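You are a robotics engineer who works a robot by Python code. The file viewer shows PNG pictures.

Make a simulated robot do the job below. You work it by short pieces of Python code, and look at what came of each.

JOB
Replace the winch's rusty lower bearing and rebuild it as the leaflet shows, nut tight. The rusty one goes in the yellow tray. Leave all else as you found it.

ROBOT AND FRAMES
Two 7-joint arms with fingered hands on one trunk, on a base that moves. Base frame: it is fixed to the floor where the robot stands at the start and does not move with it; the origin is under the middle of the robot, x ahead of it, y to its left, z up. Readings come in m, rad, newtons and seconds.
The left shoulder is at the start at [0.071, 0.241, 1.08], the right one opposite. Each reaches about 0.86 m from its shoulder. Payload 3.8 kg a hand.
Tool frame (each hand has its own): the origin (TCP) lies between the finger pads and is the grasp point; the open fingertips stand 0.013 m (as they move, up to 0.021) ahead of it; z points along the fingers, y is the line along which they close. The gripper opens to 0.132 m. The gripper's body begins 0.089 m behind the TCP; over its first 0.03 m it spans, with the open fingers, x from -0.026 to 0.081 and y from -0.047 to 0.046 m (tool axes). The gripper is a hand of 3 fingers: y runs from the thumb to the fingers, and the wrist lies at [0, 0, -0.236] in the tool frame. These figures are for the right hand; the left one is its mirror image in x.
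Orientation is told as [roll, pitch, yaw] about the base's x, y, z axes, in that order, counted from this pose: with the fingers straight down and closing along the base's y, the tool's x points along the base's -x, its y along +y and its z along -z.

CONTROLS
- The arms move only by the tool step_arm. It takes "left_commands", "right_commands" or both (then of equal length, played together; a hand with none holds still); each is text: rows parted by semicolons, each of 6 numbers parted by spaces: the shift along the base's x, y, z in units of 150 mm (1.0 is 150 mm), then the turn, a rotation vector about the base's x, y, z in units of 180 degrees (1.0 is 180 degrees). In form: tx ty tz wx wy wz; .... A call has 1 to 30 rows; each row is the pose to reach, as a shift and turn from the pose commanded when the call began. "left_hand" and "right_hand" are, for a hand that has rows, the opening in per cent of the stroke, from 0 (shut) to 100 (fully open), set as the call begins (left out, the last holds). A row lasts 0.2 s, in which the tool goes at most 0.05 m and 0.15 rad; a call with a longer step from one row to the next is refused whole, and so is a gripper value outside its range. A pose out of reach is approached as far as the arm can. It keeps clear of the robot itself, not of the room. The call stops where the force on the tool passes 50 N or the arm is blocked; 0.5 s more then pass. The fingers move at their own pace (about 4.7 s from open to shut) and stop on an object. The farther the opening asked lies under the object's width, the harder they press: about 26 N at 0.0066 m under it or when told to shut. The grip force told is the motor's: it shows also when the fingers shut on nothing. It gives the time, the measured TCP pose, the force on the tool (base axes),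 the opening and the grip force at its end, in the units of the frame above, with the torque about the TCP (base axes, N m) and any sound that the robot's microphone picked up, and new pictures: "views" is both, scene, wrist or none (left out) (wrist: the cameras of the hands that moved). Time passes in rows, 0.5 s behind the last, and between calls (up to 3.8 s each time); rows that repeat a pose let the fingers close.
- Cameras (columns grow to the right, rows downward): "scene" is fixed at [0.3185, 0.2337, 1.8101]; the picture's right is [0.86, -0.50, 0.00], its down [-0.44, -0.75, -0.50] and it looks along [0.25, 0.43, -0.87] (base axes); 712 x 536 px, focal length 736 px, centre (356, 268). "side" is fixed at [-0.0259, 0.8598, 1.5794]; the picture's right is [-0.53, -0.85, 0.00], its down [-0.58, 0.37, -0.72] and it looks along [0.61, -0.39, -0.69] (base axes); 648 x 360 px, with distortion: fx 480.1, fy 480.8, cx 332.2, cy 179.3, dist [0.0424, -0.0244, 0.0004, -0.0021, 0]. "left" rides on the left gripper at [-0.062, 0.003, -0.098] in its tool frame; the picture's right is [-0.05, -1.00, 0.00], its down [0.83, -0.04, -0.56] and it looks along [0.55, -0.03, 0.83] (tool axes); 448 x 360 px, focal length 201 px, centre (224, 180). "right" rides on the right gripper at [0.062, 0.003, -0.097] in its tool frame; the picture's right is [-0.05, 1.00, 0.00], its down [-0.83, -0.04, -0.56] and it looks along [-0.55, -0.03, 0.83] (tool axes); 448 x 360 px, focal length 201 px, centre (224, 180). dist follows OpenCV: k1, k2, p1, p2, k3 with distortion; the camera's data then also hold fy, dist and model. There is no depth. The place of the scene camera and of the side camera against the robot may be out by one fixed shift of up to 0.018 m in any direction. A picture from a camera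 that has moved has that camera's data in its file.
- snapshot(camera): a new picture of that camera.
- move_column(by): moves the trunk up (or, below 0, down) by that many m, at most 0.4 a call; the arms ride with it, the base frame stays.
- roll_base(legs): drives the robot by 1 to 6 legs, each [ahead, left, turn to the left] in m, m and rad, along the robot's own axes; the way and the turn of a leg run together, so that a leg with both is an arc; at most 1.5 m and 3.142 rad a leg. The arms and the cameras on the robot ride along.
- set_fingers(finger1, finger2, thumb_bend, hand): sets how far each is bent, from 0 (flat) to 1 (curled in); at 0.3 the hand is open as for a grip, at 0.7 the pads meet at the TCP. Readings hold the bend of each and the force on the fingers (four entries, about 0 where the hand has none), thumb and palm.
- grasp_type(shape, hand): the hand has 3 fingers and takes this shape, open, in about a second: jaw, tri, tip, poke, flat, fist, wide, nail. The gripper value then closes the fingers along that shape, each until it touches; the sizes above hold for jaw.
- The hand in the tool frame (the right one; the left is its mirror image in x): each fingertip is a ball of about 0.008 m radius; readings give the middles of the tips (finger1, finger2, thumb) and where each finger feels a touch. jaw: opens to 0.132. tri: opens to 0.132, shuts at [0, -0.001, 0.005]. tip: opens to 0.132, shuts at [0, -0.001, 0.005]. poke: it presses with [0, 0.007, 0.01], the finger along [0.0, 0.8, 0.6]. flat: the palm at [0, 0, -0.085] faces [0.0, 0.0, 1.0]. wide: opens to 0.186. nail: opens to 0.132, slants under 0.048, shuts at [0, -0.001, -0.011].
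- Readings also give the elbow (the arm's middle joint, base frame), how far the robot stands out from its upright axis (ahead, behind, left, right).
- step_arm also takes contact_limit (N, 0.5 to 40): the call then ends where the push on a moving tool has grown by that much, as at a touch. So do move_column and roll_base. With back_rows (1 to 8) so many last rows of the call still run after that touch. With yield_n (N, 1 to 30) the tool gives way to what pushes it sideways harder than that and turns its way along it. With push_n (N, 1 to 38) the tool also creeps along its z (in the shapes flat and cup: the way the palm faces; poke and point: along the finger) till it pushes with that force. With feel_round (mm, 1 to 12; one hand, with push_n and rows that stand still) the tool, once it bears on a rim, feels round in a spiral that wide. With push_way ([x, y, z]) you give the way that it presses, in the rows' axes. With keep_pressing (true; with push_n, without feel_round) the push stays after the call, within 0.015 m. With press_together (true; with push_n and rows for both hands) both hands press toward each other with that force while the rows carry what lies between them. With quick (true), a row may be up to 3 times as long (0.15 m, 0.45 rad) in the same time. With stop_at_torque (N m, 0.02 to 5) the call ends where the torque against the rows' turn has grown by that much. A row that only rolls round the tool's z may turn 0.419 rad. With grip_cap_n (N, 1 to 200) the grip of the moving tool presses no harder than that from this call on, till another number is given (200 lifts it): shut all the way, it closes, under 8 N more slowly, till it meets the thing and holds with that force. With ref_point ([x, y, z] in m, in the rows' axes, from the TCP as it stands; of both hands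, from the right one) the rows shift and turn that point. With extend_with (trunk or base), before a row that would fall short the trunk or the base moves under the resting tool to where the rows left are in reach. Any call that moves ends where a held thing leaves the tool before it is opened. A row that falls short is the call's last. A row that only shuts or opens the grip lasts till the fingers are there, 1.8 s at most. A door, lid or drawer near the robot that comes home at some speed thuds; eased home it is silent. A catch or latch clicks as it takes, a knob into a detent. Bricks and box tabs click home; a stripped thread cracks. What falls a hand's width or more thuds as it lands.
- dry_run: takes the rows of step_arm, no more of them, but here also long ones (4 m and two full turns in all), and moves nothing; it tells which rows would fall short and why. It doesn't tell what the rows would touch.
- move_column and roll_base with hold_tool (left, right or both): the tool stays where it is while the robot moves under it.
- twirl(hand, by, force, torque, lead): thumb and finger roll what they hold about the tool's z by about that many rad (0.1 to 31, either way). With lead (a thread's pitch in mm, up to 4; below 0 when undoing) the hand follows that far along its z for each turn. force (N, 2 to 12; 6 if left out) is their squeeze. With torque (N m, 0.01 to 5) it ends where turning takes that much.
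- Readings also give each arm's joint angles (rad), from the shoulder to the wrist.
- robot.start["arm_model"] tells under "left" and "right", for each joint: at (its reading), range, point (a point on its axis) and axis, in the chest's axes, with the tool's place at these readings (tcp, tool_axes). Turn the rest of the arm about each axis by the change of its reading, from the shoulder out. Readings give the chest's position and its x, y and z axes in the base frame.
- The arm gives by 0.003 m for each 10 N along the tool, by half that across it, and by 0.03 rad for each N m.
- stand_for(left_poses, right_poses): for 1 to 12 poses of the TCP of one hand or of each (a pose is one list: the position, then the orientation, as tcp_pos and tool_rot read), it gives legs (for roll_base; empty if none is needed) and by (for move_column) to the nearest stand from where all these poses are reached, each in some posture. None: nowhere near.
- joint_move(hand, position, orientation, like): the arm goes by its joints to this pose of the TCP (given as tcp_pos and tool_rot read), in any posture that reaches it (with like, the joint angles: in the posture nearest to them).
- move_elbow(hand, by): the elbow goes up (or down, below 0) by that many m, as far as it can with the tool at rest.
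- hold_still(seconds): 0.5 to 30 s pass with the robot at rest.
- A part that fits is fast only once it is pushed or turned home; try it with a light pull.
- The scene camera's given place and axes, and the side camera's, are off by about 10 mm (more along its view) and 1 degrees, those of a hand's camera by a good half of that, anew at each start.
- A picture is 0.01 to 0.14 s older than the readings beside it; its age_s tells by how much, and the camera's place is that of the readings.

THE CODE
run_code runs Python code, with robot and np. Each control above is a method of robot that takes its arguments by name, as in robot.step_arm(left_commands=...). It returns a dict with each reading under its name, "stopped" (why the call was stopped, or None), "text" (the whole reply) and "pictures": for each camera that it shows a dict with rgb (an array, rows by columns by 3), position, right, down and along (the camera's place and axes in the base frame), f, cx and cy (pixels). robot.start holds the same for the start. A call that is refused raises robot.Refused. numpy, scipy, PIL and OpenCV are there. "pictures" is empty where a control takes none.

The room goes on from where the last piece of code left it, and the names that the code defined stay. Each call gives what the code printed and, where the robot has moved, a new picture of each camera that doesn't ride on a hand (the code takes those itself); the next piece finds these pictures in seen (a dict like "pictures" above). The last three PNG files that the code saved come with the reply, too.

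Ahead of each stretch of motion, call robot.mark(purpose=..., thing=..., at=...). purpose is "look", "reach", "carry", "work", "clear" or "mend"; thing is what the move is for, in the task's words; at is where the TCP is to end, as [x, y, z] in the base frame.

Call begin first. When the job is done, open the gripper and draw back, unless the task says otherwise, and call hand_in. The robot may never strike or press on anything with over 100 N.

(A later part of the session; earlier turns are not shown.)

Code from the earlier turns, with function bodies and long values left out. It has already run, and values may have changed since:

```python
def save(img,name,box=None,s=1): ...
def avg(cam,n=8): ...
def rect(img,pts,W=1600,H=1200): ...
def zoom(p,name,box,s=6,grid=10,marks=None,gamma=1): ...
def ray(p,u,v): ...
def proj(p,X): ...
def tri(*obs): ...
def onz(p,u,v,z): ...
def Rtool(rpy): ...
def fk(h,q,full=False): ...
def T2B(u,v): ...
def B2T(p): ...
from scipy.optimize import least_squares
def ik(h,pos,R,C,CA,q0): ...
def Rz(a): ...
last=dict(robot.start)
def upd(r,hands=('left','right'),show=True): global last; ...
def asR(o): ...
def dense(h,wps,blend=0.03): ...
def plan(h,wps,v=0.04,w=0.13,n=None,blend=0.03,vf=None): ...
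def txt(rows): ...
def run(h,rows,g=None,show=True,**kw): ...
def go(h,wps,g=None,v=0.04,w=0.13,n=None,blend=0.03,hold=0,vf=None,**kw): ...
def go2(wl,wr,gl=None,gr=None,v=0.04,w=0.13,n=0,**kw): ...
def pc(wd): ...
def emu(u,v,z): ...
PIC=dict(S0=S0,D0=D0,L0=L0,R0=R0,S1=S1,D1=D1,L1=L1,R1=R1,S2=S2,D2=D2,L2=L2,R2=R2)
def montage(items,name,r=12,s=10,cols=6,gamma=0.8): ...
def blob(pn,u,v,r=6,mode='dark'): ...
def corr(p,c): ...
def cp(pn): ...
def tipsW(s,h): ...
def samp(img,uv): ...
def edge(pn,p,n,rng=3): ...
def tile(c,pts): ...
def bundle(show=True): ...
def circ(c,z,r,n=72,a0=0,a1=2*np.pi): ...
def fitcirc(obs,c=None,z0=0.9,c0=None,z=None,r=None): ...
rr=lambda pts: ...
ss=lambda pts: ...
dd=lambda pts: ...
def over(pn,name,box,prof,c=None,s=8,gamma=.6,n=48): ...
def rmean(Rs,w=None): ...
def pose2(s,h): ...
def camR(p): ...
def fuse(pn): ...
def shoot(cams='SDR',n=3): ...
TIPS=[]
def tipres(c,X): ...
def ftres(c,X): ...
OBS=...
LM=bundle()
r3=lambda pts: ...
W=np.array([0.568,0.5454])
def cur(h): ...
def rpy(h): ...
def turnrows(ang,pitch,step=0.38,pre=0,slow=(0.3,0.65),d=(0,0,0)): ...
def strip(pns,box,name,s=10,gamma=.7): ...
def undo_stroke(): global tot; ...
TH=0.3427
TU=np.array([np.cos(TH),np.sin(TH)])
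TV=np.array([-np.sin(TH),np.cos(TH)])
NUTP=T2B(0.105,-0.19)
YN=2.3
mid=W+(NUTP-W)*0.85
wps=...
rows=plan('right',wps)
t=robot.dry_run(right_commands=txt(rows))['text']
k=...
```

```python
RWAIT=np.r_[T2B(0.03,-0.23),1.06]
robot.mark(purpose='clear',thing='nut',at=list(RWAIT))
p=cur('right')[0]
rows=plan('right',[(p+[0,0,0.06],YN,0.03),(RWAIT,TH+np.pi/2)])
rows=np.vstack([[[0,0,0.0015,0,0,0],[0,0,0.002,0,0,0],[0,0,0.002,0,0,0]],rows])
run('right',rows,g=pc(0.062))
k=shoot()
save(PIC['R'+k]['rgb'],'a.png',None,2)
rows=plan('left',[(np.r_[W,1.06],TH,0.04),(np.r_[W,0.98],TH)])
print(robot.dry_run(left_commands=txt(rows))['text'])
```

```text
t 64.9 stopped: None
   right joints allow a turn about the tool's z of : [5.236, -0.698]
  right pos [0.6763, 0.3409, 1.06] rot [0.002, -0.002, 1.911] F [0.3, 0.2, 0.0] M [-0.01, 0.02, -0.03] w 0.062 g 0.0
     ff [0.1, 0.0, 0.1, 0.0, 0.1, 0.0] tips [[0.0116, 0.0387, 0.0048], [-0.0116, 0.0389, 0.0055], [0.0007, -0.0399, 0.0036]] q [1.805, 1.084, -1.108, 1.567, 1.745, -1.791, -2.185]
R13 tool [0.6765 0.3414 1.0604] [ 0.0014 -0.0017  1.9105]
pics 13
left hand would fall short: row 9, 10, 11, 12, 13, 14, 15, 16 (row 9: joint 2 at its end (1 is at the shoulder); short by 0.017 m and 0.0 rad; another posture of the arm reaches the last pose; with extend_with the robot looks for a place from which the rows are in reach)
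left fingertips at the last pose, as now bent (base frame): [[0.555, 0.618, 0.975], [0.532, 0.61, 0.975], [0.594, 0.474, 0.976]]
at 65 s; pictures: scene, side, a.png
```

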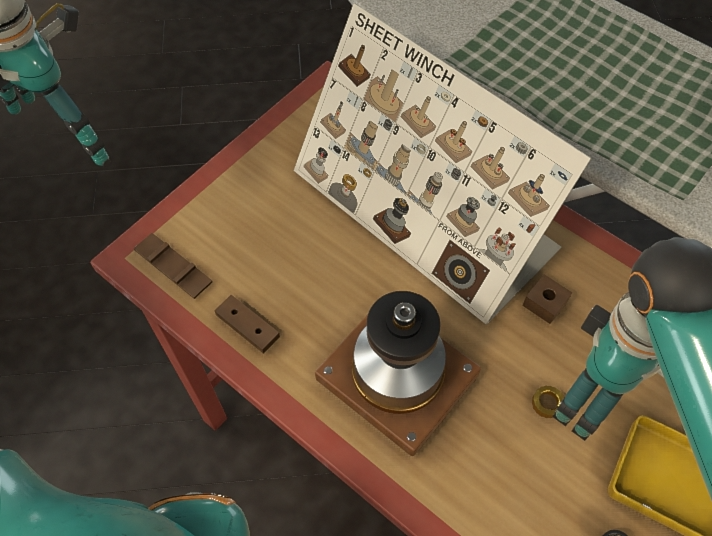

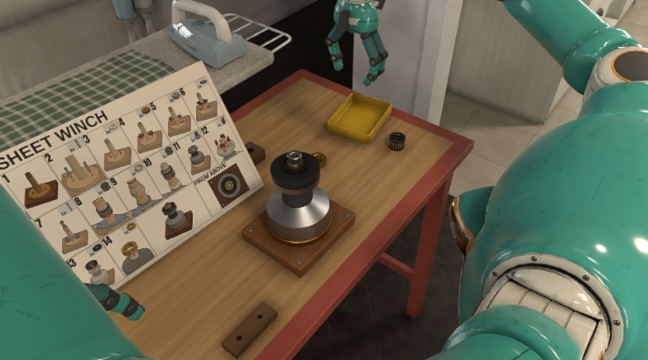

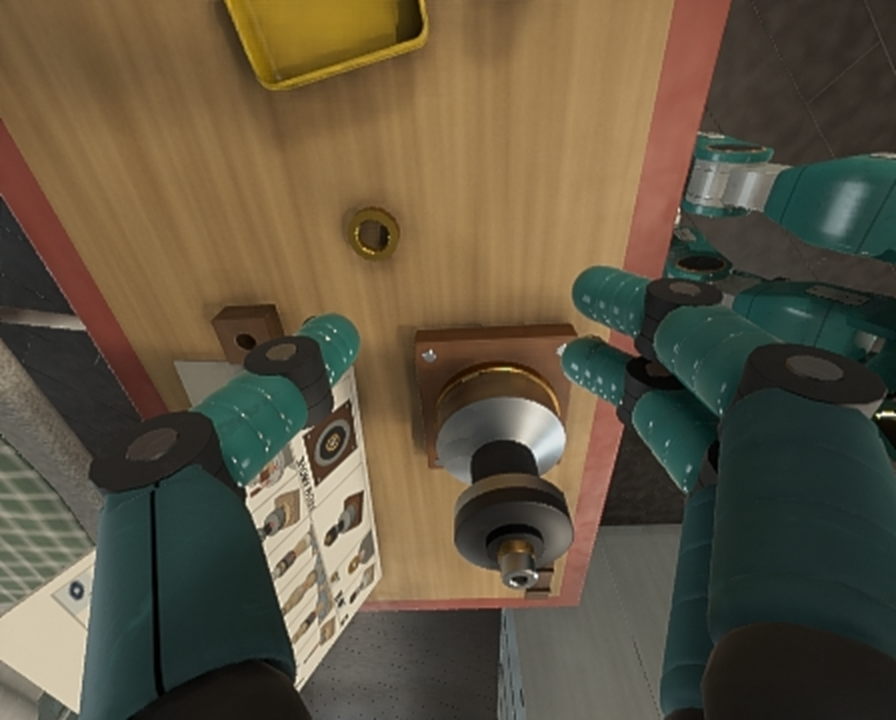

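```python
C=np.array(last['chest position']);CA=np.array(last['chest axes']).T
q,e1,e2=ik('left',np.r_[W,1.075],Rtool([0,0,TH]),C,CA,np.array([1.9,0.75,-1.05,1.5,-1.6,1.8,-0.3]));print(q,e1,e2)
robot.mark(purpose='reach',thing='top cap',at=[*W,0.9795])
r=upd(robot.joint_move(hand='left',position=[*W,1.075],orientation=[0,0,TH],like=list(q)),('left',))
k=shoot('SDLR')
prof=[(1.011,.013),(.988,.021),(.980,.046),(.967,.046),(.955,.046),(.903,.03),(.8825,.0625),(.843,.0625)]
over('L'+k,'a.png',(120,20,330,200),prof,s=6)
over('R'+k,'b.png',(200,160,310,300),prof,s=8)
```

```text
[ 1.8977  0.6562 -1.0293  1.4482 -1.4611  1.8678 -0.3703] 6.162219943927314e-07 2.6304131330693635e-05
t 68.8 stopped: None
  left pos [0.569, 0.5458, 1.0764] rot [0.002, 0.0, 0.345] F [0.1, -0.1, 0.6] M [-0.01, 0.01, 0.02] w 0.1319 g 0.1
     ff [0.0, 0.1, 0.1, 0.0, 0.1, 0.0] tips [[-0.0122, 0.0732, 0.0047], [0.0118, 0.0742, 0.0047], [0.0002, -0.0754, 0.0037]] q [1.89, 0.653, -1.03, 1.447, -1.464, 1.868, -0.368]
L14 tool [0.568  0.5455 1.076 ] [0.0029 0.0005 0.346 ]
R14 tool [0.6767 0.3404 1.0605] [0.0053 0.0029 1.9113]
pics 14
at 69 s; pictures: scene, side, a.png, b.png
```

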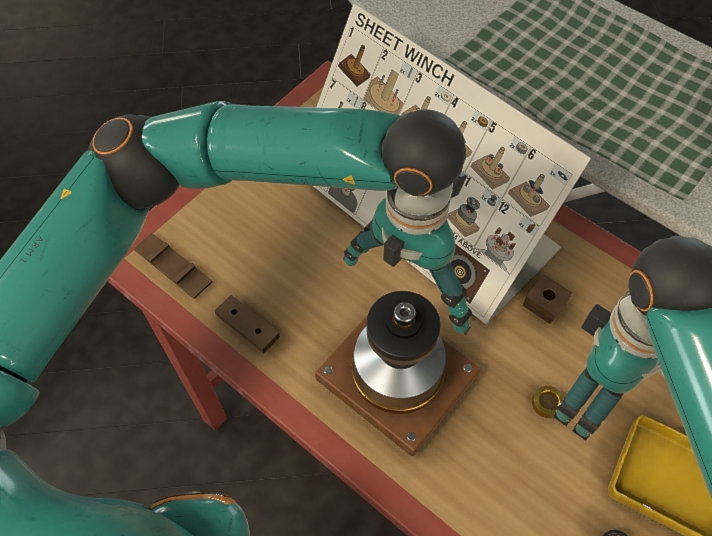

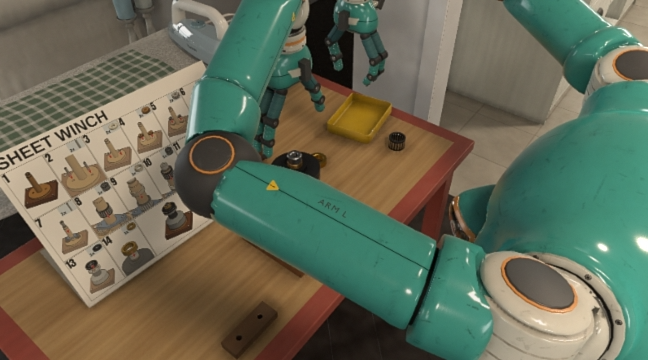

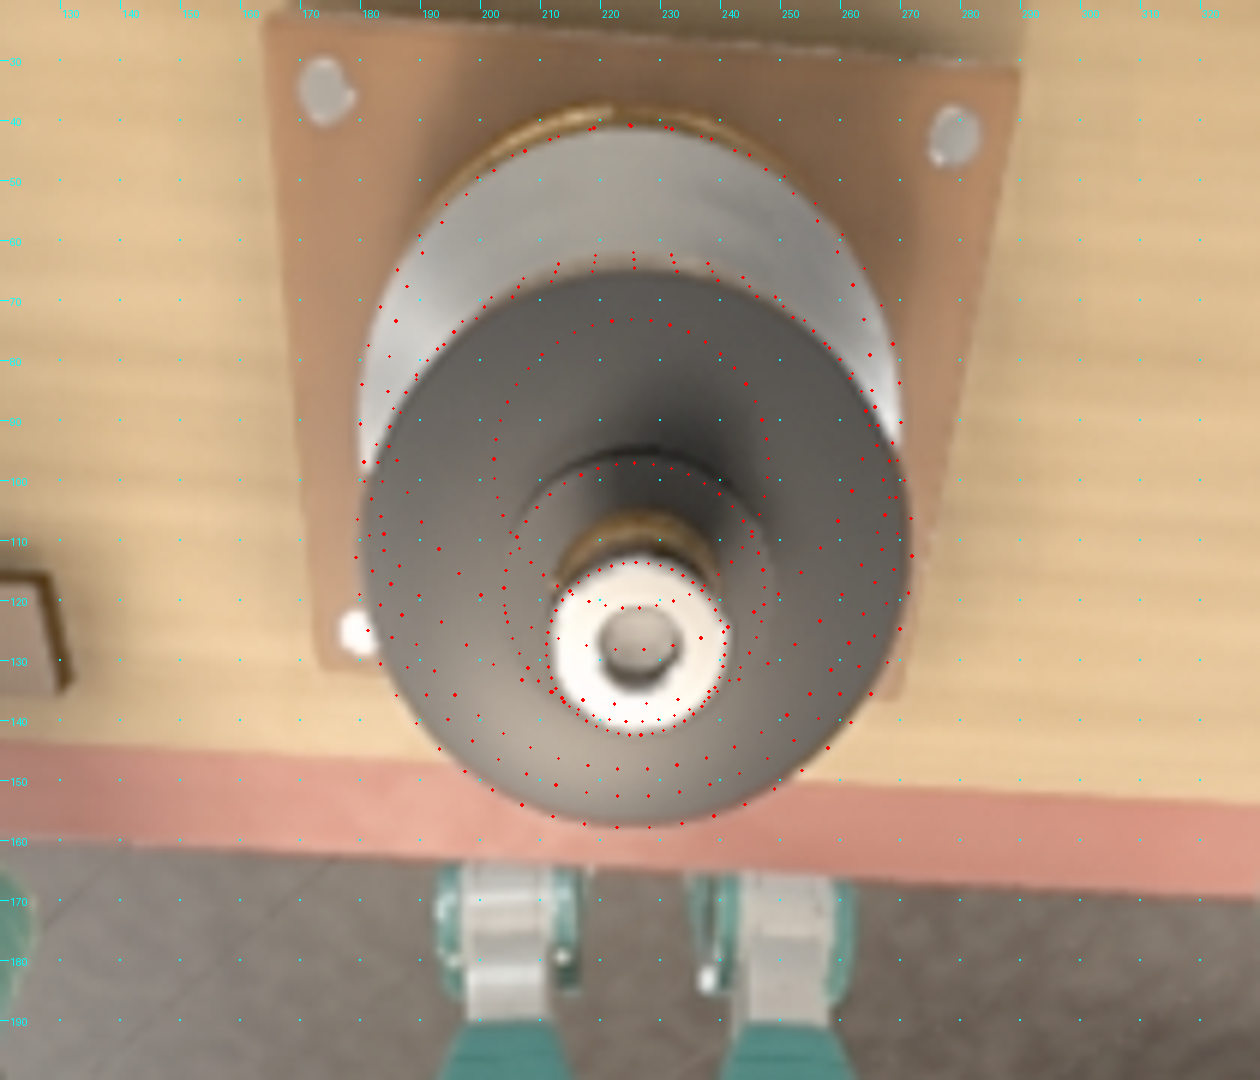

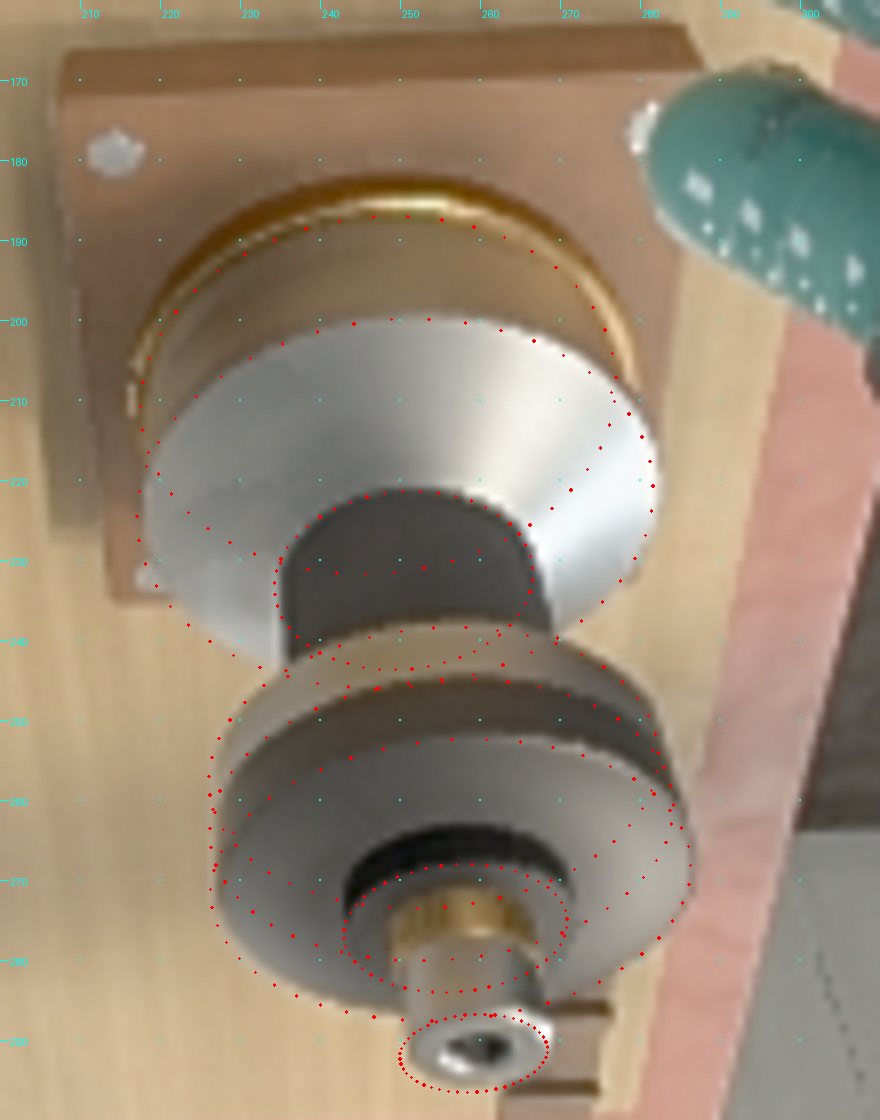

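```python
go('left',[(np.r_[W,0.979],TH)],g=pc(0.104),v=0.025)
print(cur('left')[0],rpy('left'))
k=shoot('SLR')
over('L'+k,'a.png',(80,40,370,280),prof[:5],s=4)
over('R'+k,'b.png',(200,200,320,330),prof[:5],s=8)
```

```text
t 70.4 stopped: None
   left joints allow a turn about the tool's z of : [2.618, -3.316]
  left pos [0.5672, 0.5455, 0.9776] rot [-0.004, 0.001, 0.34] F [-0.4, 0.0, 0.0] M [-0.02, 0.02, -0.01] w 0.0996 g 0.0
     ff [0.0, 0.0, 0.1, 0.0, 0.0, 0.1] tips [[-0.0123, 0.06, 0.0051], [0.0122, 0.0599, 0.0055], [-0.0002, -0.063, 0.0043]] q [1.82, 0.689, -1.232, 1.55, -1.491, 1.627, -0.356]
[0.5671 0.5456 0.9773] [-0.0037  0.0004  0.3392]
L15 tool [0.5671 0.5456 0.9773] [-0.0037  0.0004  0.3392]
R15 tool [0.6761 0.3408 1.0603] [0.0045 0.0024 1.9121]
pics 15
at 70 s; pictures: scene, side, a.png, b.png
```

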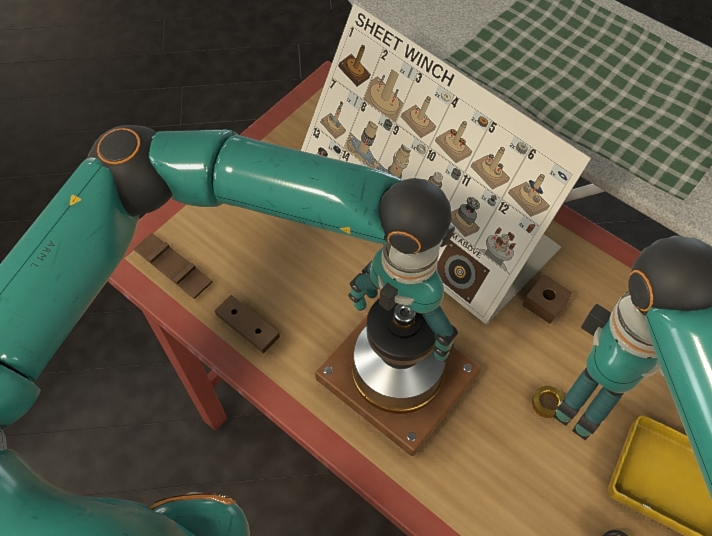

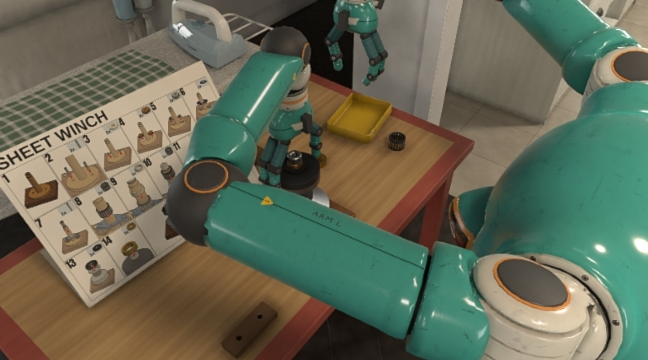

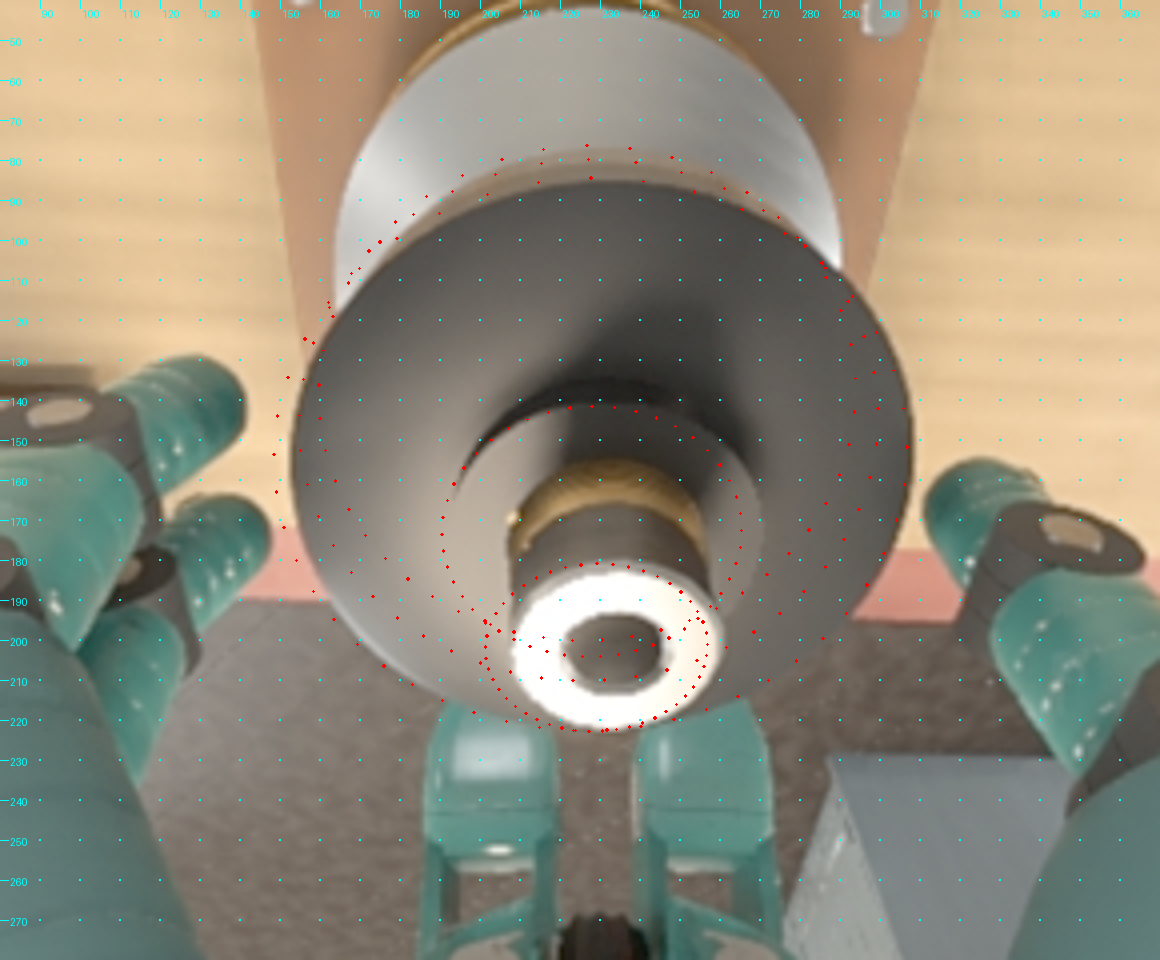

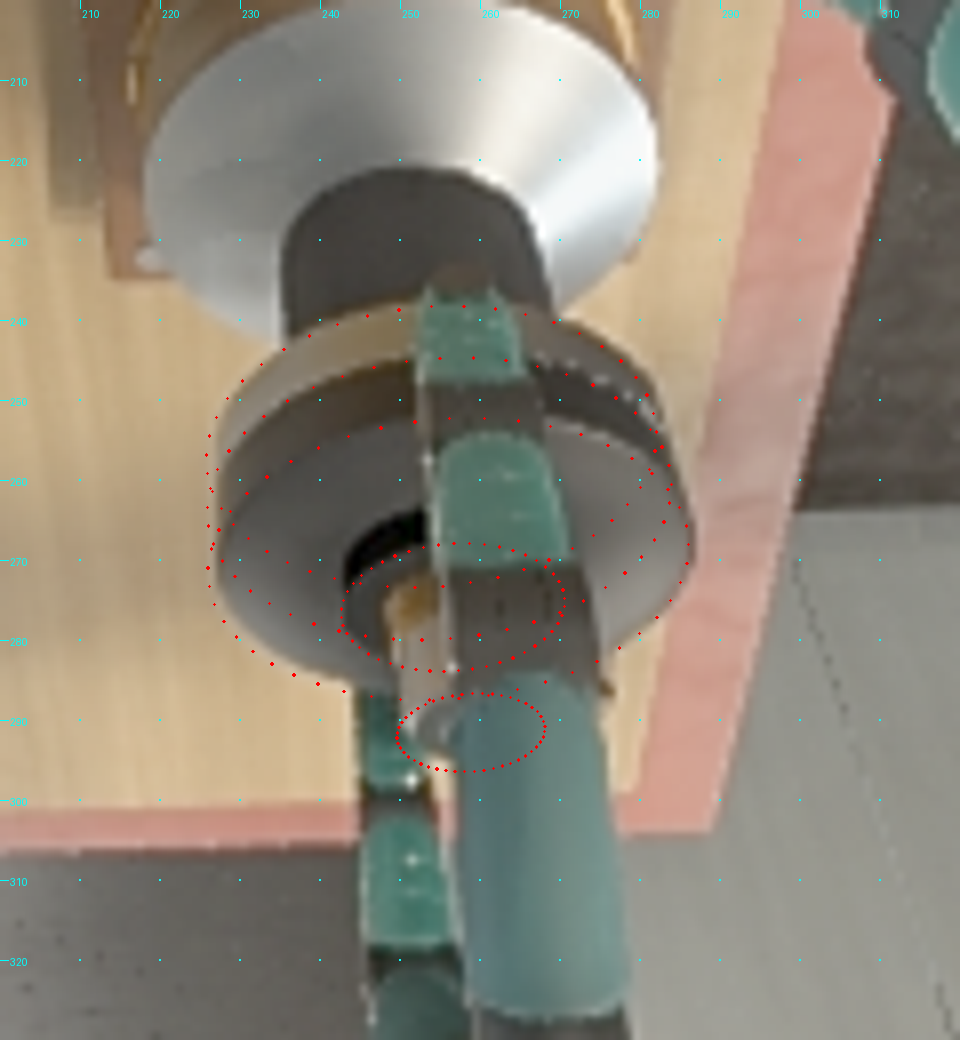

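```python
OBS+=[('b4','L14',*blob('L14',174,35,9,'grey')),('b2','L14',*blob('L14',279,42.5,9,'grey')),('top','L14',226.6,128.3),('top','L15',233.4,203.8),('b2','R14',*blob('R14',214.5,179,5,'grey')),('top','R14',259.6,291.6)]
for l in ['h1','h2']:
    for pn in ['L14','L15']:
        uv=proj(cp(pn),LM[l])[0];b=blob(pn,*uv,7);print(l,pn,uv,b)
        if np.linalg.norm(uv-b)<4 and PIC[pn]['rgb'][int(b[1]),int(b[0])].sum()<120: OBS.append((l,pn,*b))
tp,tR=PIC['L15']['tool']
for t,cc,a0,a1 in [([-.012,.06,.005],(128,141.5),-100,50),([.012,.06,.005],(135.5,175),-80,50),([0,-.0622,.004],(324,167.5),140,265)]:
    for a in np.radians(np.linspace(a0,a1,7)):
        n=np.array([np.cos(a),np.sin(a)]);TIPS.append(('L15',edge('L15',cc+12.8*n,n,2)[0],tp+tR@t))
LM=bundle();print((tipres.r*1000).round(1))
def toolcam(pn):
    p=cp(pn);tp,tR=PIC[pn]['tool'];q=dict(p);q['position']=tR.T@(p['position']-tp)
    for k in ['right','down','along']: q[k]=tR.T@p[k]
    return q
def autocirc(pn,c,z,r,a0=0,a1=2*np.pi,n=40,rng=5,frame='tool',free='z',it=2):
    # fit a circle (normal along z) to edges near its projection
    cam=toolcam(pn) if frame=='tool' else cp(pn); c=np.array(c[:2],float)
    for j in range(it):
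        P=proj(cam,circ(c,z,r,n,a0,a1));Q=proj(cam,circ(c,z,r*1.02,n,a0,a1));N=(Q-P)/np.linalg.norm(Q-P,axis=1)[:,None]
        E=np.array([edge(pn,p,nn,rng if j==0 else 1.5)[0] for p,nn in zip(P,N)])
        def f(x):
            zz=x[2] if free=='z' else z; r_=x[2] if free=='r' else r
            return [np.linalg.norm(onz(cam,u,v,zz)[:2]-x[:2])-r_ for u,v in E]
        s=least_squares(f,np.r_[c,z if free=='z' else r],x_scale=.001,loss='cauchy',f_scale=.0003)
        c=s.x[:2]
        if free=='z': z=s.x[2]
        elif free=='r': r=s.x[2]
    autocirc.E=E
    return np.r_[c,z,r,np.median(np.abs(s.fun))]
print('cap in tool',autocirc('L15',[0,-.002],-.002,.0457))
print('spindle in tool',autocirc('L15',[0,-.002],-.033,.013))
for pn in ['R4','R6','R9','R10','R11']: print('nut in tool',pn,autocirc(pn,[0,0],-.003,.022))
```

```text
h1 L14 [115.1801 126.5301] (np.float64(113.7568582988751), np.float64(126.80198746165132))
h1 L15 [ 84.9289 151.1222] (np.float64(83.90429582210243), np.float64(146.81842991913746))
h2 L14 [ 87.7983 125.0546] (np.float64(86.32806912991657), np.float64(125.41716328963051))
h2 L15 [ 49.6771 149.6927] (np.float64(49.27690662865289), np.float64(150.34034212401997))
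S [ 0.0017  0.008  -0.0045  0.0077 -0.0021  0.0044] [0.0028 0.0027 0.0022 0.0026 0.0028 0.0018]
D [ 0.0148 -0.0078  0.0143 -0.0019  0.0021  0.0065] [0.0028 0.0026 0.0019 0.0026 0.0028 0.0019]
L [-0.0031  0.0031 -0.0069 -0.0194  0.0067  0.003 ] [0.0003 0.0003 0.0005 0.0015 0.0011 0.001 ]
R [-0.0047  0.0035 -0.0021  0.0047 -0.0007 -0.0013] [0.0003 0.0003 0.0005 0.0012 0.0011 0.0011]
b1 [0.532  0.4523 0.8303] [0.0004 0.0003 0.0008]
b2 [0.6547 0.4964 0.8303] [0.0003 0.0003 0.0008]
b3 [0.4811 0.5937 0.8303] [0.0003 0.0004 0.0008]
b4 [0.6039 0.638  0.8303] [0.0003 0.0003 0.0008]
cFR [1.0821 0.2394 0.8005] [0.0028 0.0014 0.0013]
cNL [0.3007 0.9387 0.8005] [0.0007 0.0007 0.0013]
cNR [0.6088 0.0725 0.8005] [0.0015 0.0008 0.0013]
h1 [0.4249 0.7071 0.8156] [0.0004 0.0004 0.0006]
h2 [0.4081 0.7542 0.8156] [0.0004 0.0004 0.0006]
lBL [0.615  0.9535 0.8036] [0.0012 0.0012 0.0017]
lBR [0.7292 0.5475 0.8036] [0.0012 0.0007 0.0017]
nb [0.678  0.2027 0.8271] [0.0009 0.0007 0.0009]
sh [0.8283 0.5313 0.8299] [0.002  0.0009 0.0023]
top [0.568  0.5449 1.011 ] [0.0002 0.0002 0.0004]
[('h1', 'L0', array([-0.8,  0.2])), ('b3', 'L0', array([-0.9, -0.1])), ('top', 'R3', array([1. , 0.1])), ('top', 'L14', array([0.3, 0.7])), ('top', 'L15', array([-1.6, -0.2])), ('h1', 'L14', array([1.1, 0.1])), ('h2', 'L14', array([1.1, 0.1]))] rms 0.3210534518350989
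[7.6 7.9 8.1 8.1 8.1 8.2 8.1 7.1 7.  7.  7.8 8.5 8.4 8.6 9.  9.5 7.8 7.6 7.8 7.6 7.7 7.2 7.4 7.7 8.  8.  8.4 8.3 8.8 8.6 8.7 8.5 8.7 8.3 8.5 8.7 8.6
 8.  7.6 7.1 8.3 7.7 8.8 8.3 8.4 8.5 7.8 8.6 8.9 8.9 9.  8.9 9.1 8.9 6.9 7.6 7.8 8.1 8.2 8.4 8.2 8.  8.2 8.3 8.3 8.1 7.8 7.7 8.5 8.3 8.4 8.4 8.4 8.5
 8.6]
cap in tool [-0.0007 -0.0014 -0.0029  0.0457  0.0002]
spindle in tool [ 0.0042 -0.0026 -0.0286  0.013   0.0001]
nut in tool R4 [-0.0001  0.0009 -0.0024  0.022   0.0002]
nut in tool R6 [-0.0001  0.0008 -0.0028  0.022   0.0002]
nut in tool R9 [ 0.0007  0.0004 -0.0022  0.022   0.0002]
nut in tool R10 [ 0.0009  0.0003 -0.0036  0.022   0.0002]
nut in tool R11 [ 0.0007  0.0003 -0.0034  0.022   0.0002]
at 70 s; pictures: none, as the robot has not moved
```

```python
W=np.array([0.568,0.5451])
d=np.r_[0.0006*TU-0.0011*TV,0.0017,0,0,0]
r=run('left',[d,d,d,d],g=0,grip_cap_n=15);print(r.get('left_touch'))
k=shoot('L');kcap0=k
print('cap in tool',autocirc('L'+k,[0,0],-.001,.0457))
```

```text
t 71.7 stopped: None
   left_mean force : [0.12, 0.36, -0.06]
   left_touch : [[-0.0098, 0.0432, 0.0047], [0.0101, 0.0434, 0.0046], [-0.0001, -0.0465, 0.0036]]
   right_mean force : [0.09, 0.3, -0.1]
   left joints allow a turn about the tool's z of : [2.618, -3.316]
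  left pos [0.5691, 0.5459, 0.9798] rot [-0.004, 0.001, 0.34] F [0.7, 0.1, 0.4] M [0.01, 0.02, 0.02] w 0.0836 g 15.1
     ff [6.0, 5.8, 0.1, 0.1, 11.3, 0.0] tips [[-0.0115, 0.0492, 0.0053], [0.0119, 0.0492, 0.0055], [-0.0003, -0.0525, 0.0038]] q [1.826, 0.688, -1.23, 1.545, -1.487, 1.63, -0.356]
[[-0.0098, 0.0432, 0.0047], [0.0101, 0.0434, 0.0046], [-0.0001, -0.0465, 0.0036]]
L16 tool [0.5683 0.5455 0.9799] [-0.0047 -0.0002  0.3394]
pics 16
cap in tool [-0.     -0.0011 -0.0001  0.0457  0.0002]
at 72 s; pictures: scene, side
```

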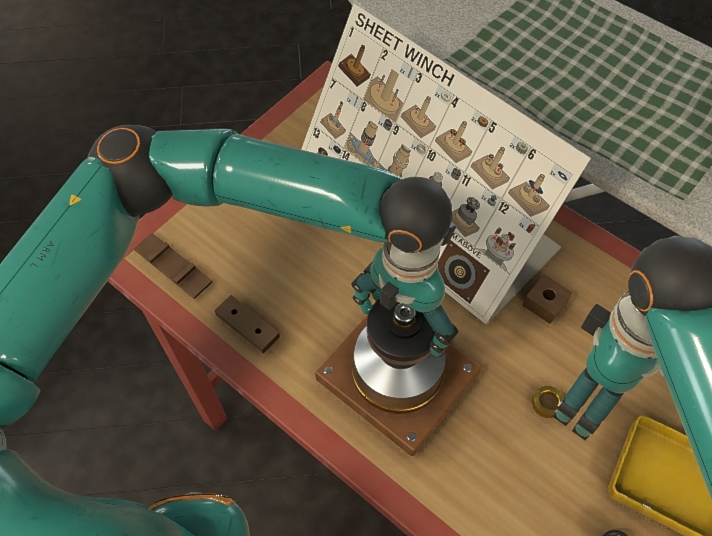

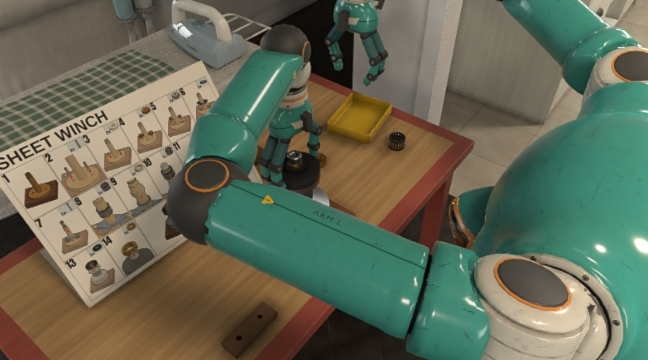

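```python
CAPP=T2B(0.05,0.365)
robot.mark(purpose='carry',thing='top cap',at=[*CAPP,0.815])
r=run('left',[[0,0,z,0,0,0] for z in (0.002,0.006,0.013,0.022,0.033,0.045,0.056,0.062)])
k=shoot('SDLR')
zoom(PIC['R'+k],'a.png',(200,200,320,350),7,gamma=.6)
zoom(PIC['S'+k],'b.png',(340,260,460,400),7,gamma=.6)
zoom(PIC['L'+k],'c.png',(110,20,340,240),4,gamma=.7)
print('cap in tool',autocirc('L'+k,[0,0],-.001,.0457))
```

```text
t 73.6 stopped: None
   left_touch : [[-0.0104, 0.0434, 0.0051], [0.0099, 0.0429, 0.0046], [0.0009, -0.0469, 0.0032]]
   left joints allow a turn about the tool's z of : [2.618, -3.491]
  left pos [0.5697, 0.5446, 1.0413] rot [-0.004, 0.001, 0.34] F [0.5, -0.2, -0.8] M [0.02, 0.0, -0.01] w 0.0807 g 15.3
     ff [7.5, 7.8, 0.1, 0.0, 14.9, 0.0] tips [[-0.0124, 0.0479, 0.0057], [0.0122, 0.0481, 0.0057], [-0.0003, -0.0525, 0.0038]] q [1.92, 0.691, -1.18, 1.487, -1.412, 1.724, -0.375]
L17 tool [0.5699 0.5435 1.0414] [-0.004   0.0003  0.3399]
R17 tool [0.6762 0.3406 1.0603] [0.0044 0.0023 1.912 ]
pics 17
cap in tool [ 0.0002 -0.0015 -0.0005  0.0457  0.0001]
at 74 s; pictures: scene, side, a.png, b.png, c.png
```

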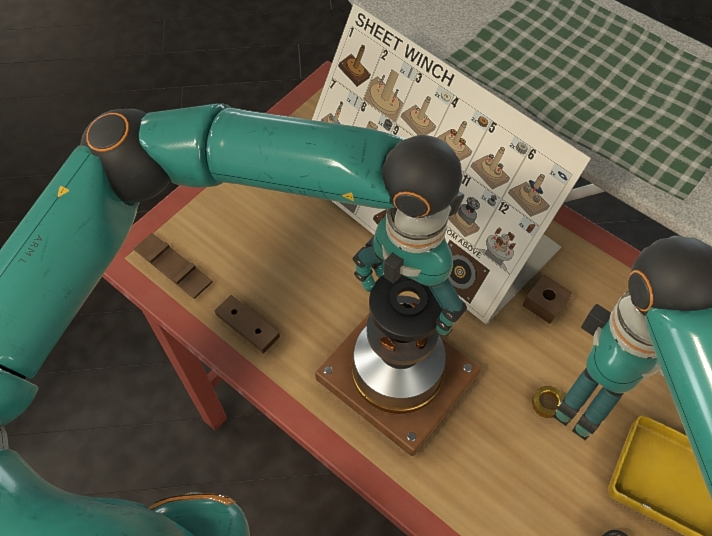

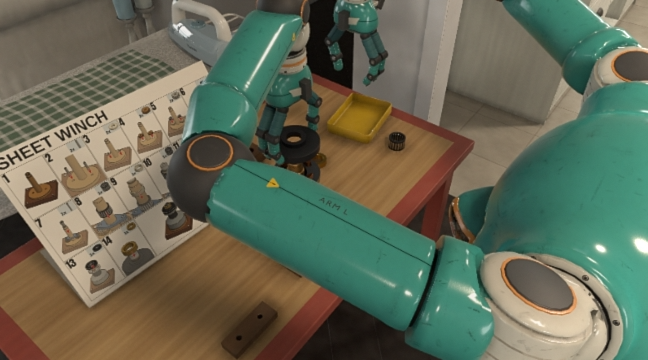

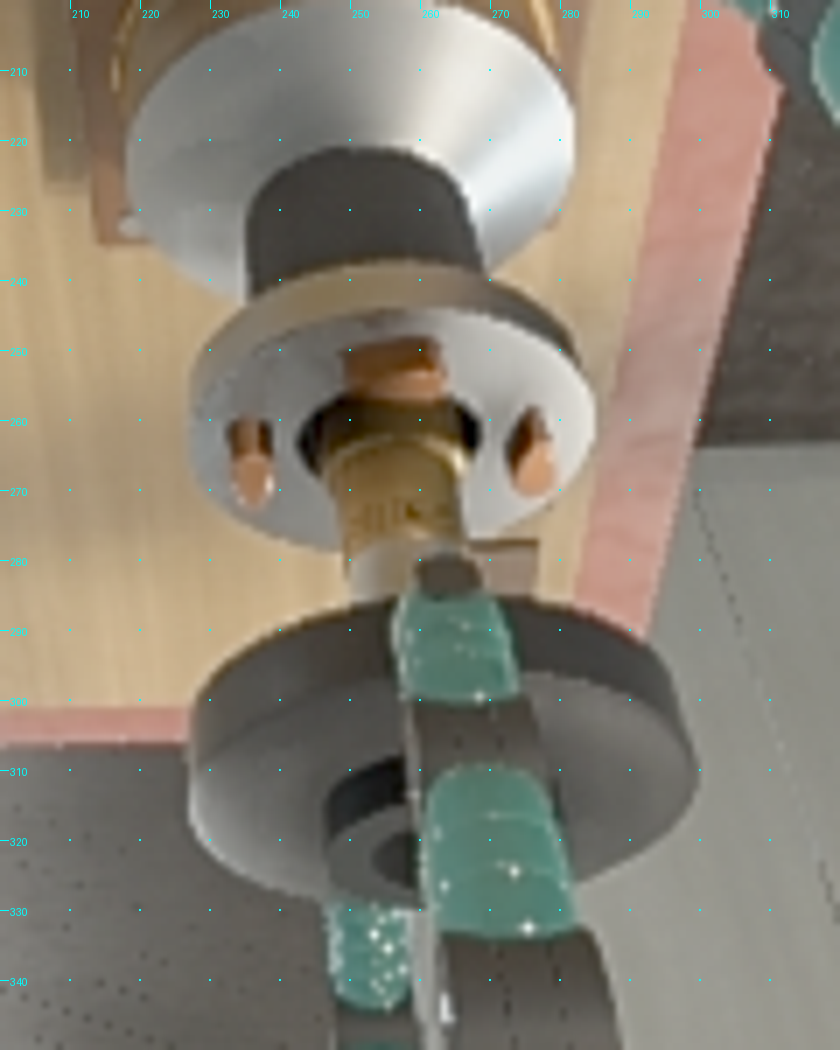

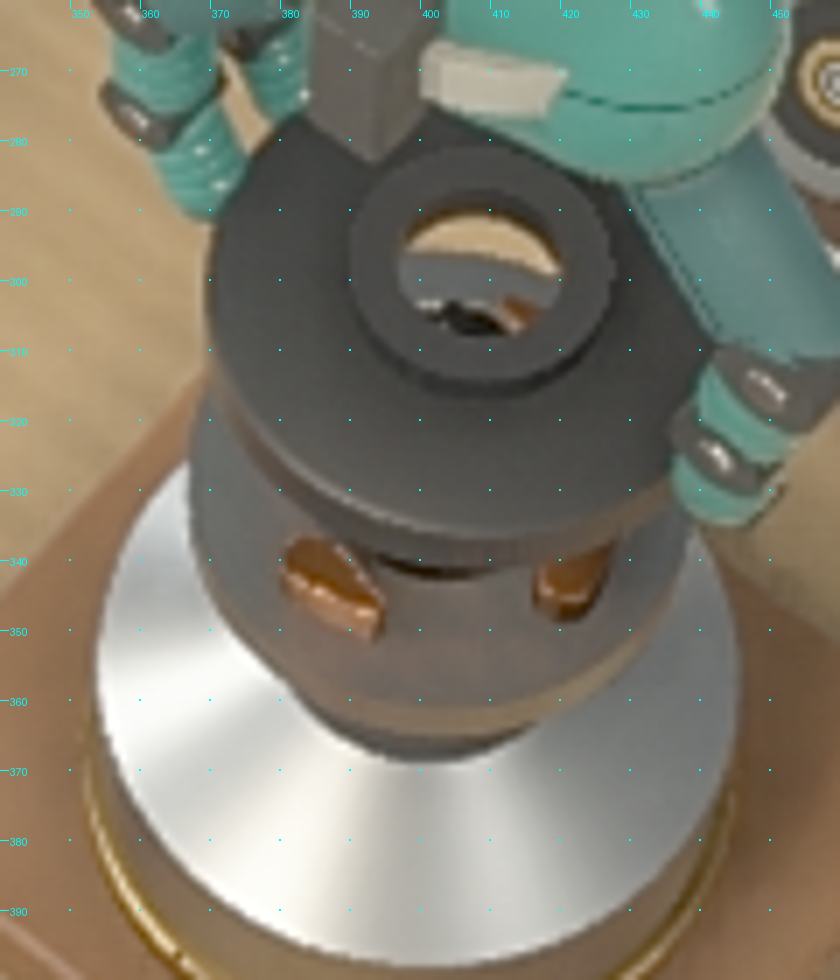

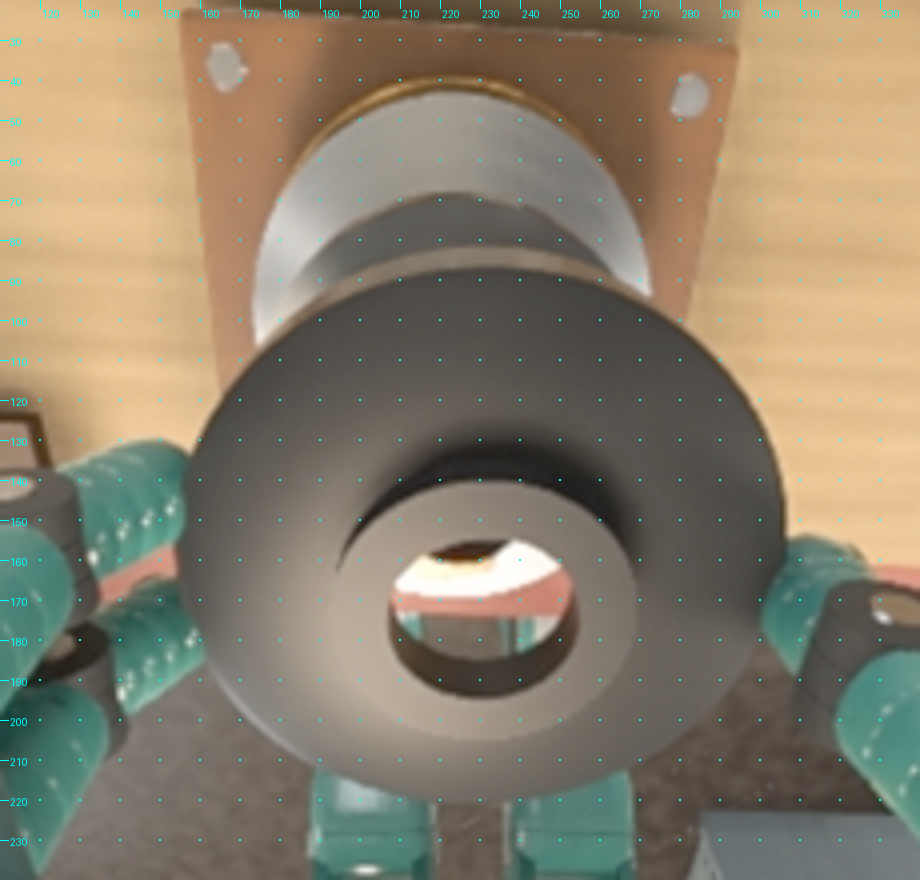

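```python
def setdown(h,z,lim=3):
    z0=cur(h)[0][2]
    return run(h,[[0,0,(z-z0)*s,0,0,0] for s in (.45,.8,1)],contact_limit=lim)
wps=[(np.r_[W+(CAPP-W)*0.45,1.045],TH,0.08),(np.r_[CAPP,0.90],TH,0.06),(np.r_[CAPP,0.823],TH)]
rows=plan('left',wps)
t=robot.dry_run(left_commands=txt(rows))['text'];print(t)
if 'every row' in t:
    run('left',rows)
    setdown('left',0.8135)
    k=shoot('SLR');kcap1=k
    print('cap in tool',autocirc('L'+k,[0,0],-.001,.0457))
    zoom(PIC['L'+k],'c.png',(110,20,340,240),3,gamma=.7)
    zoom(PIC['R'+k],'a.png',(210,220,300,310),10,gamma=.6)
    zoom(PIC['S'+k],'b.png',(360,285,450,375),10,gamma=.6)
```

```text
every row is in reach
left fingertips at the last pose, as now bent (base frame): [[0.487, 0.956, 0.818], [0.464, 0.948, 0.818], [0.509, 0.857, 0.819]]
t 76.9 stopped: None
   left_touch : [[-0.0101, 0.0435, 0.0051], [0.0112, 0.0431, 0.0051], [0.0003, -0.0468, 0.003]]
   left joints allow a turn about the tool's z of : [1.745, -4.189]
  left pos [0.4925, 0.9065, 0.8243] rot [0.007, 0.0, 0.339] F [0.4, -0.3, -0.2] M [-0.02, 0.0, 0.01] w 0.0807 g 14.8
     ff [7.6, 7.6, 0.0, 0.0, 14.8, 0.0] tips [[-0.0124, 0.0479, 0.0057], [0.0122, 0.0481, 0.0057], [-0.0003, -0.0525, 0.0038]] q [1.346, 1.19, -1.223, 1.281, -1.58, 1.339, -1.222]
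t 78.3 stopped: stopped in row 3 (left hand): the force on the tool changed by as much as was asked; the commanded pose now lies on the row's line, as far along as the tool got
   left_touch : [[-0.01, 0.0432, 0.0056], [0.0111, 0.0432, 0.0054], [0.0012, -0.0475, 0.0034]]
   left joints allow a turn about the tool's z of : [1.745, -4.189]
   stopped in row 3 (left hand) : the force on the tool changed by as much as was asked; the commanded pose now lies on the row's line, as far along as the tool got
  left pos [0.4919, 0.9079, 0.8142] rot [0.007, -0.001, 0.339] F [-0.2, 0.5, 0.8] M [-0.03, -0.02, 0.02] w 0.0807 g 14.7
     ff [7.6, 8.1, 0.0, 0.0, 15.0, 0.0] tips [[-0.0124, 0.0479, 0.0057], [0.0122, 0.0481, 0.0057], [-0.0003, -0.0525, 0.0038]] q [1.333, 1.176, -1.227, 1.267, -1.588, 1.321, -1.225]
L18 tool [0.4917 0.9075 0.8139] [ 0.0068 -0.0011  0.3397]
R18 tool [0.676  0.3407 1.0601] [0.0051 0.003  1.9113]
pics 18
cap in tool [ 0.0003 -0.0016 -0.0004  0.0457  0.0001]
at 78 s; pictures: scene, side, c.png, a.png, b.png
```

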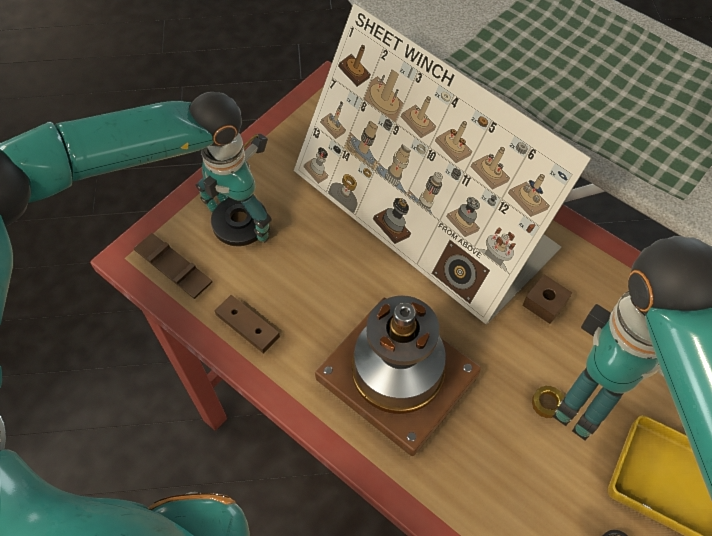

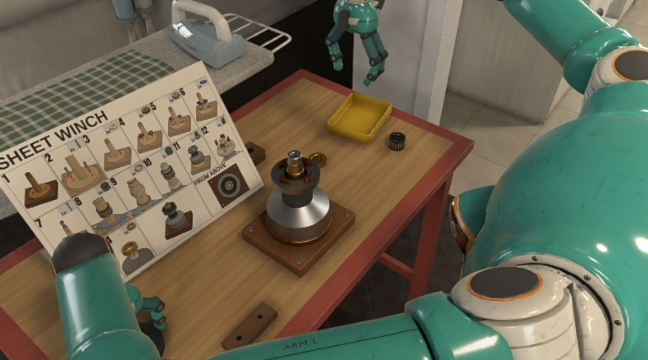

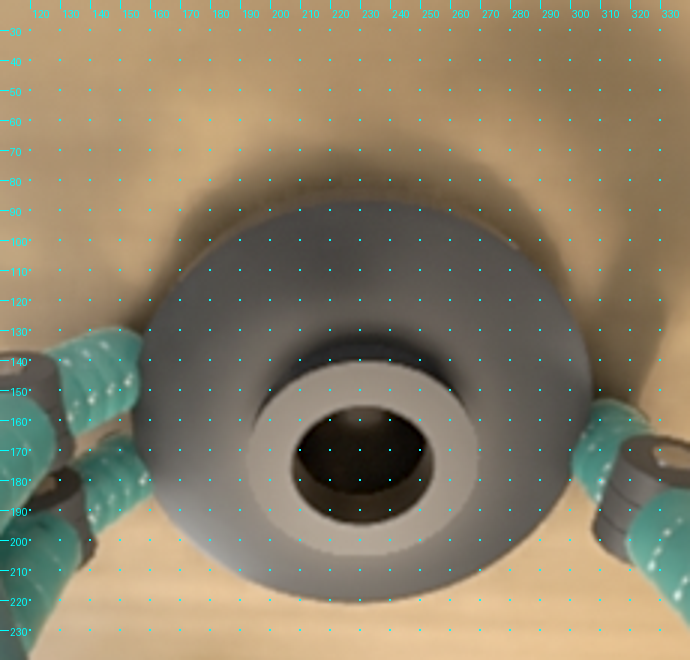

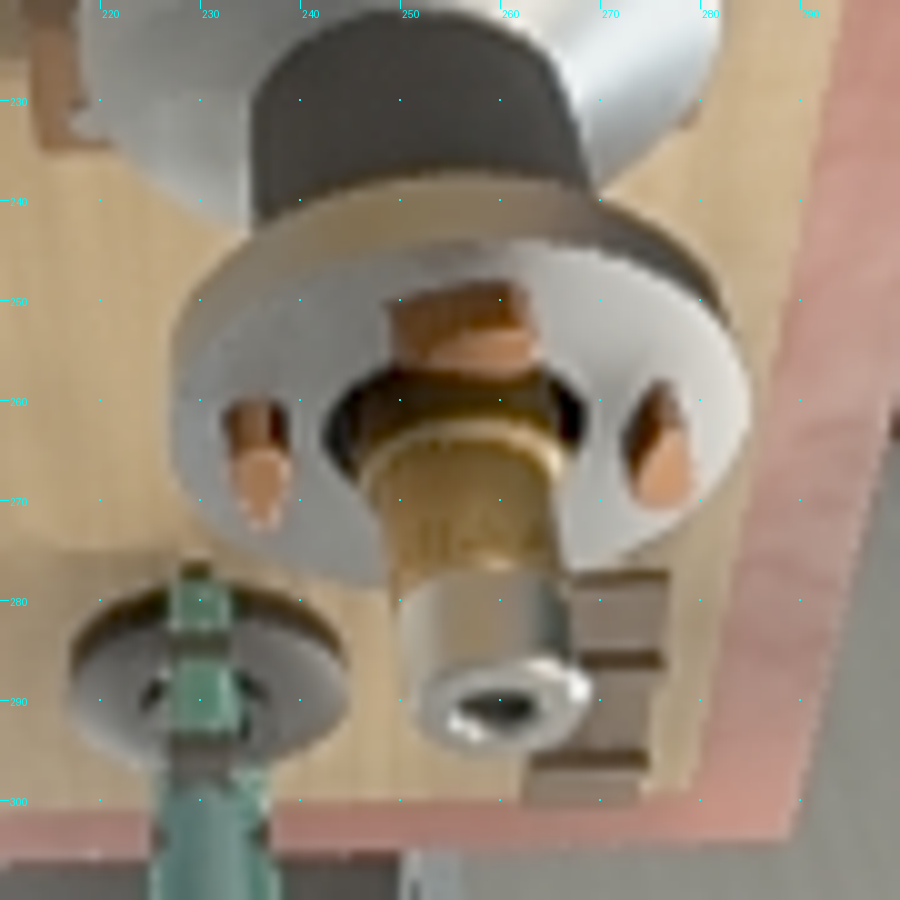

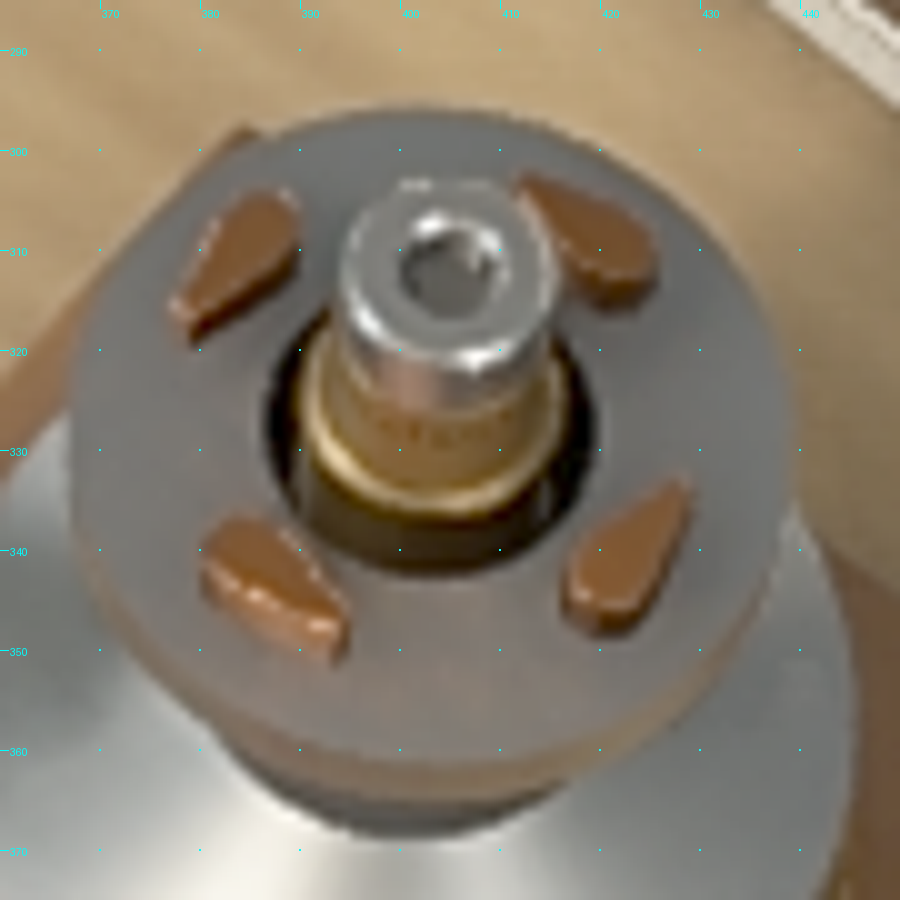

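```python
robot.mark(purpose='clear',thing='top cap',at=[*CAPP,0.816])
run('left',[[0,0,0.001,0,0,0],[0,0,0.001,0,0,0]],g=pc(0.108),show=False)
robot.mark(purpose='reach',thing='drum',at=[*W,0.965])
p=cur('left')[0]
wps=[(p+[0,0,0.09],TH,0.05),(np.r_[W+(CAPP-W)*0.5,1.048],TH,0.08),(np.r_[W,1.048],TH,0.025),(np.r_[W+0.0012*TV,0.9655],TH)]
go('left',wps,vf=lambda x:0.04 if np.linalg.norm(x[:2]-W)>0.04 else 0.022)
k=shoot('SLR')
print('flange in tool',autocirc('L'+k,[0,-0.001],-.002,.0457))
zoom(PIC['L'+k],'c.png',(100,20,350,260),4,marks=autocirc.E)
print('cap on table',autocirc('S'+k,CAPP,.814,.0457,frame='w',free=None,a0=-0.5,a1=2.6))
```

```text
t 83.7 stopped: None
   left joints allow a turn about the tool's z of : [2.618, -3.316]
  left pos [0.5675, 0.5466, 0.9662] rot [-0.004, 0.0, 0.345] F [-0.3, 0.2, -0.3] M [0.0, -0.01, 0.02] w 0.1073 g 0.1
     ff [0.0, 0.1, 0.1, 0.0, 0.0, 0.0] tips [[-0.0117, 0.062, 0.0049], [0.0117, 0.0618, 0.0054], [-0.0002, -0.0626, 0.0039]] q [1.775, 0.677, -1.213, 1.55, -1.531, 1.63, -0.349]
L19 tool [0.5677 0.5474 0.966 ] [-0.0033  0.      0.3473]
R19 tool [0.676  0.3411 1.0605] [0.0047 0.0025 1.9117]
pics 19
flange in tool [-0.0008 -0.0025 -0.0025  0.0457  0.0002]
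cap on table [0.4878 0.9053 0.814  0.0457 0.0016]
at 84 s; pictures: scene, side, c.png
```

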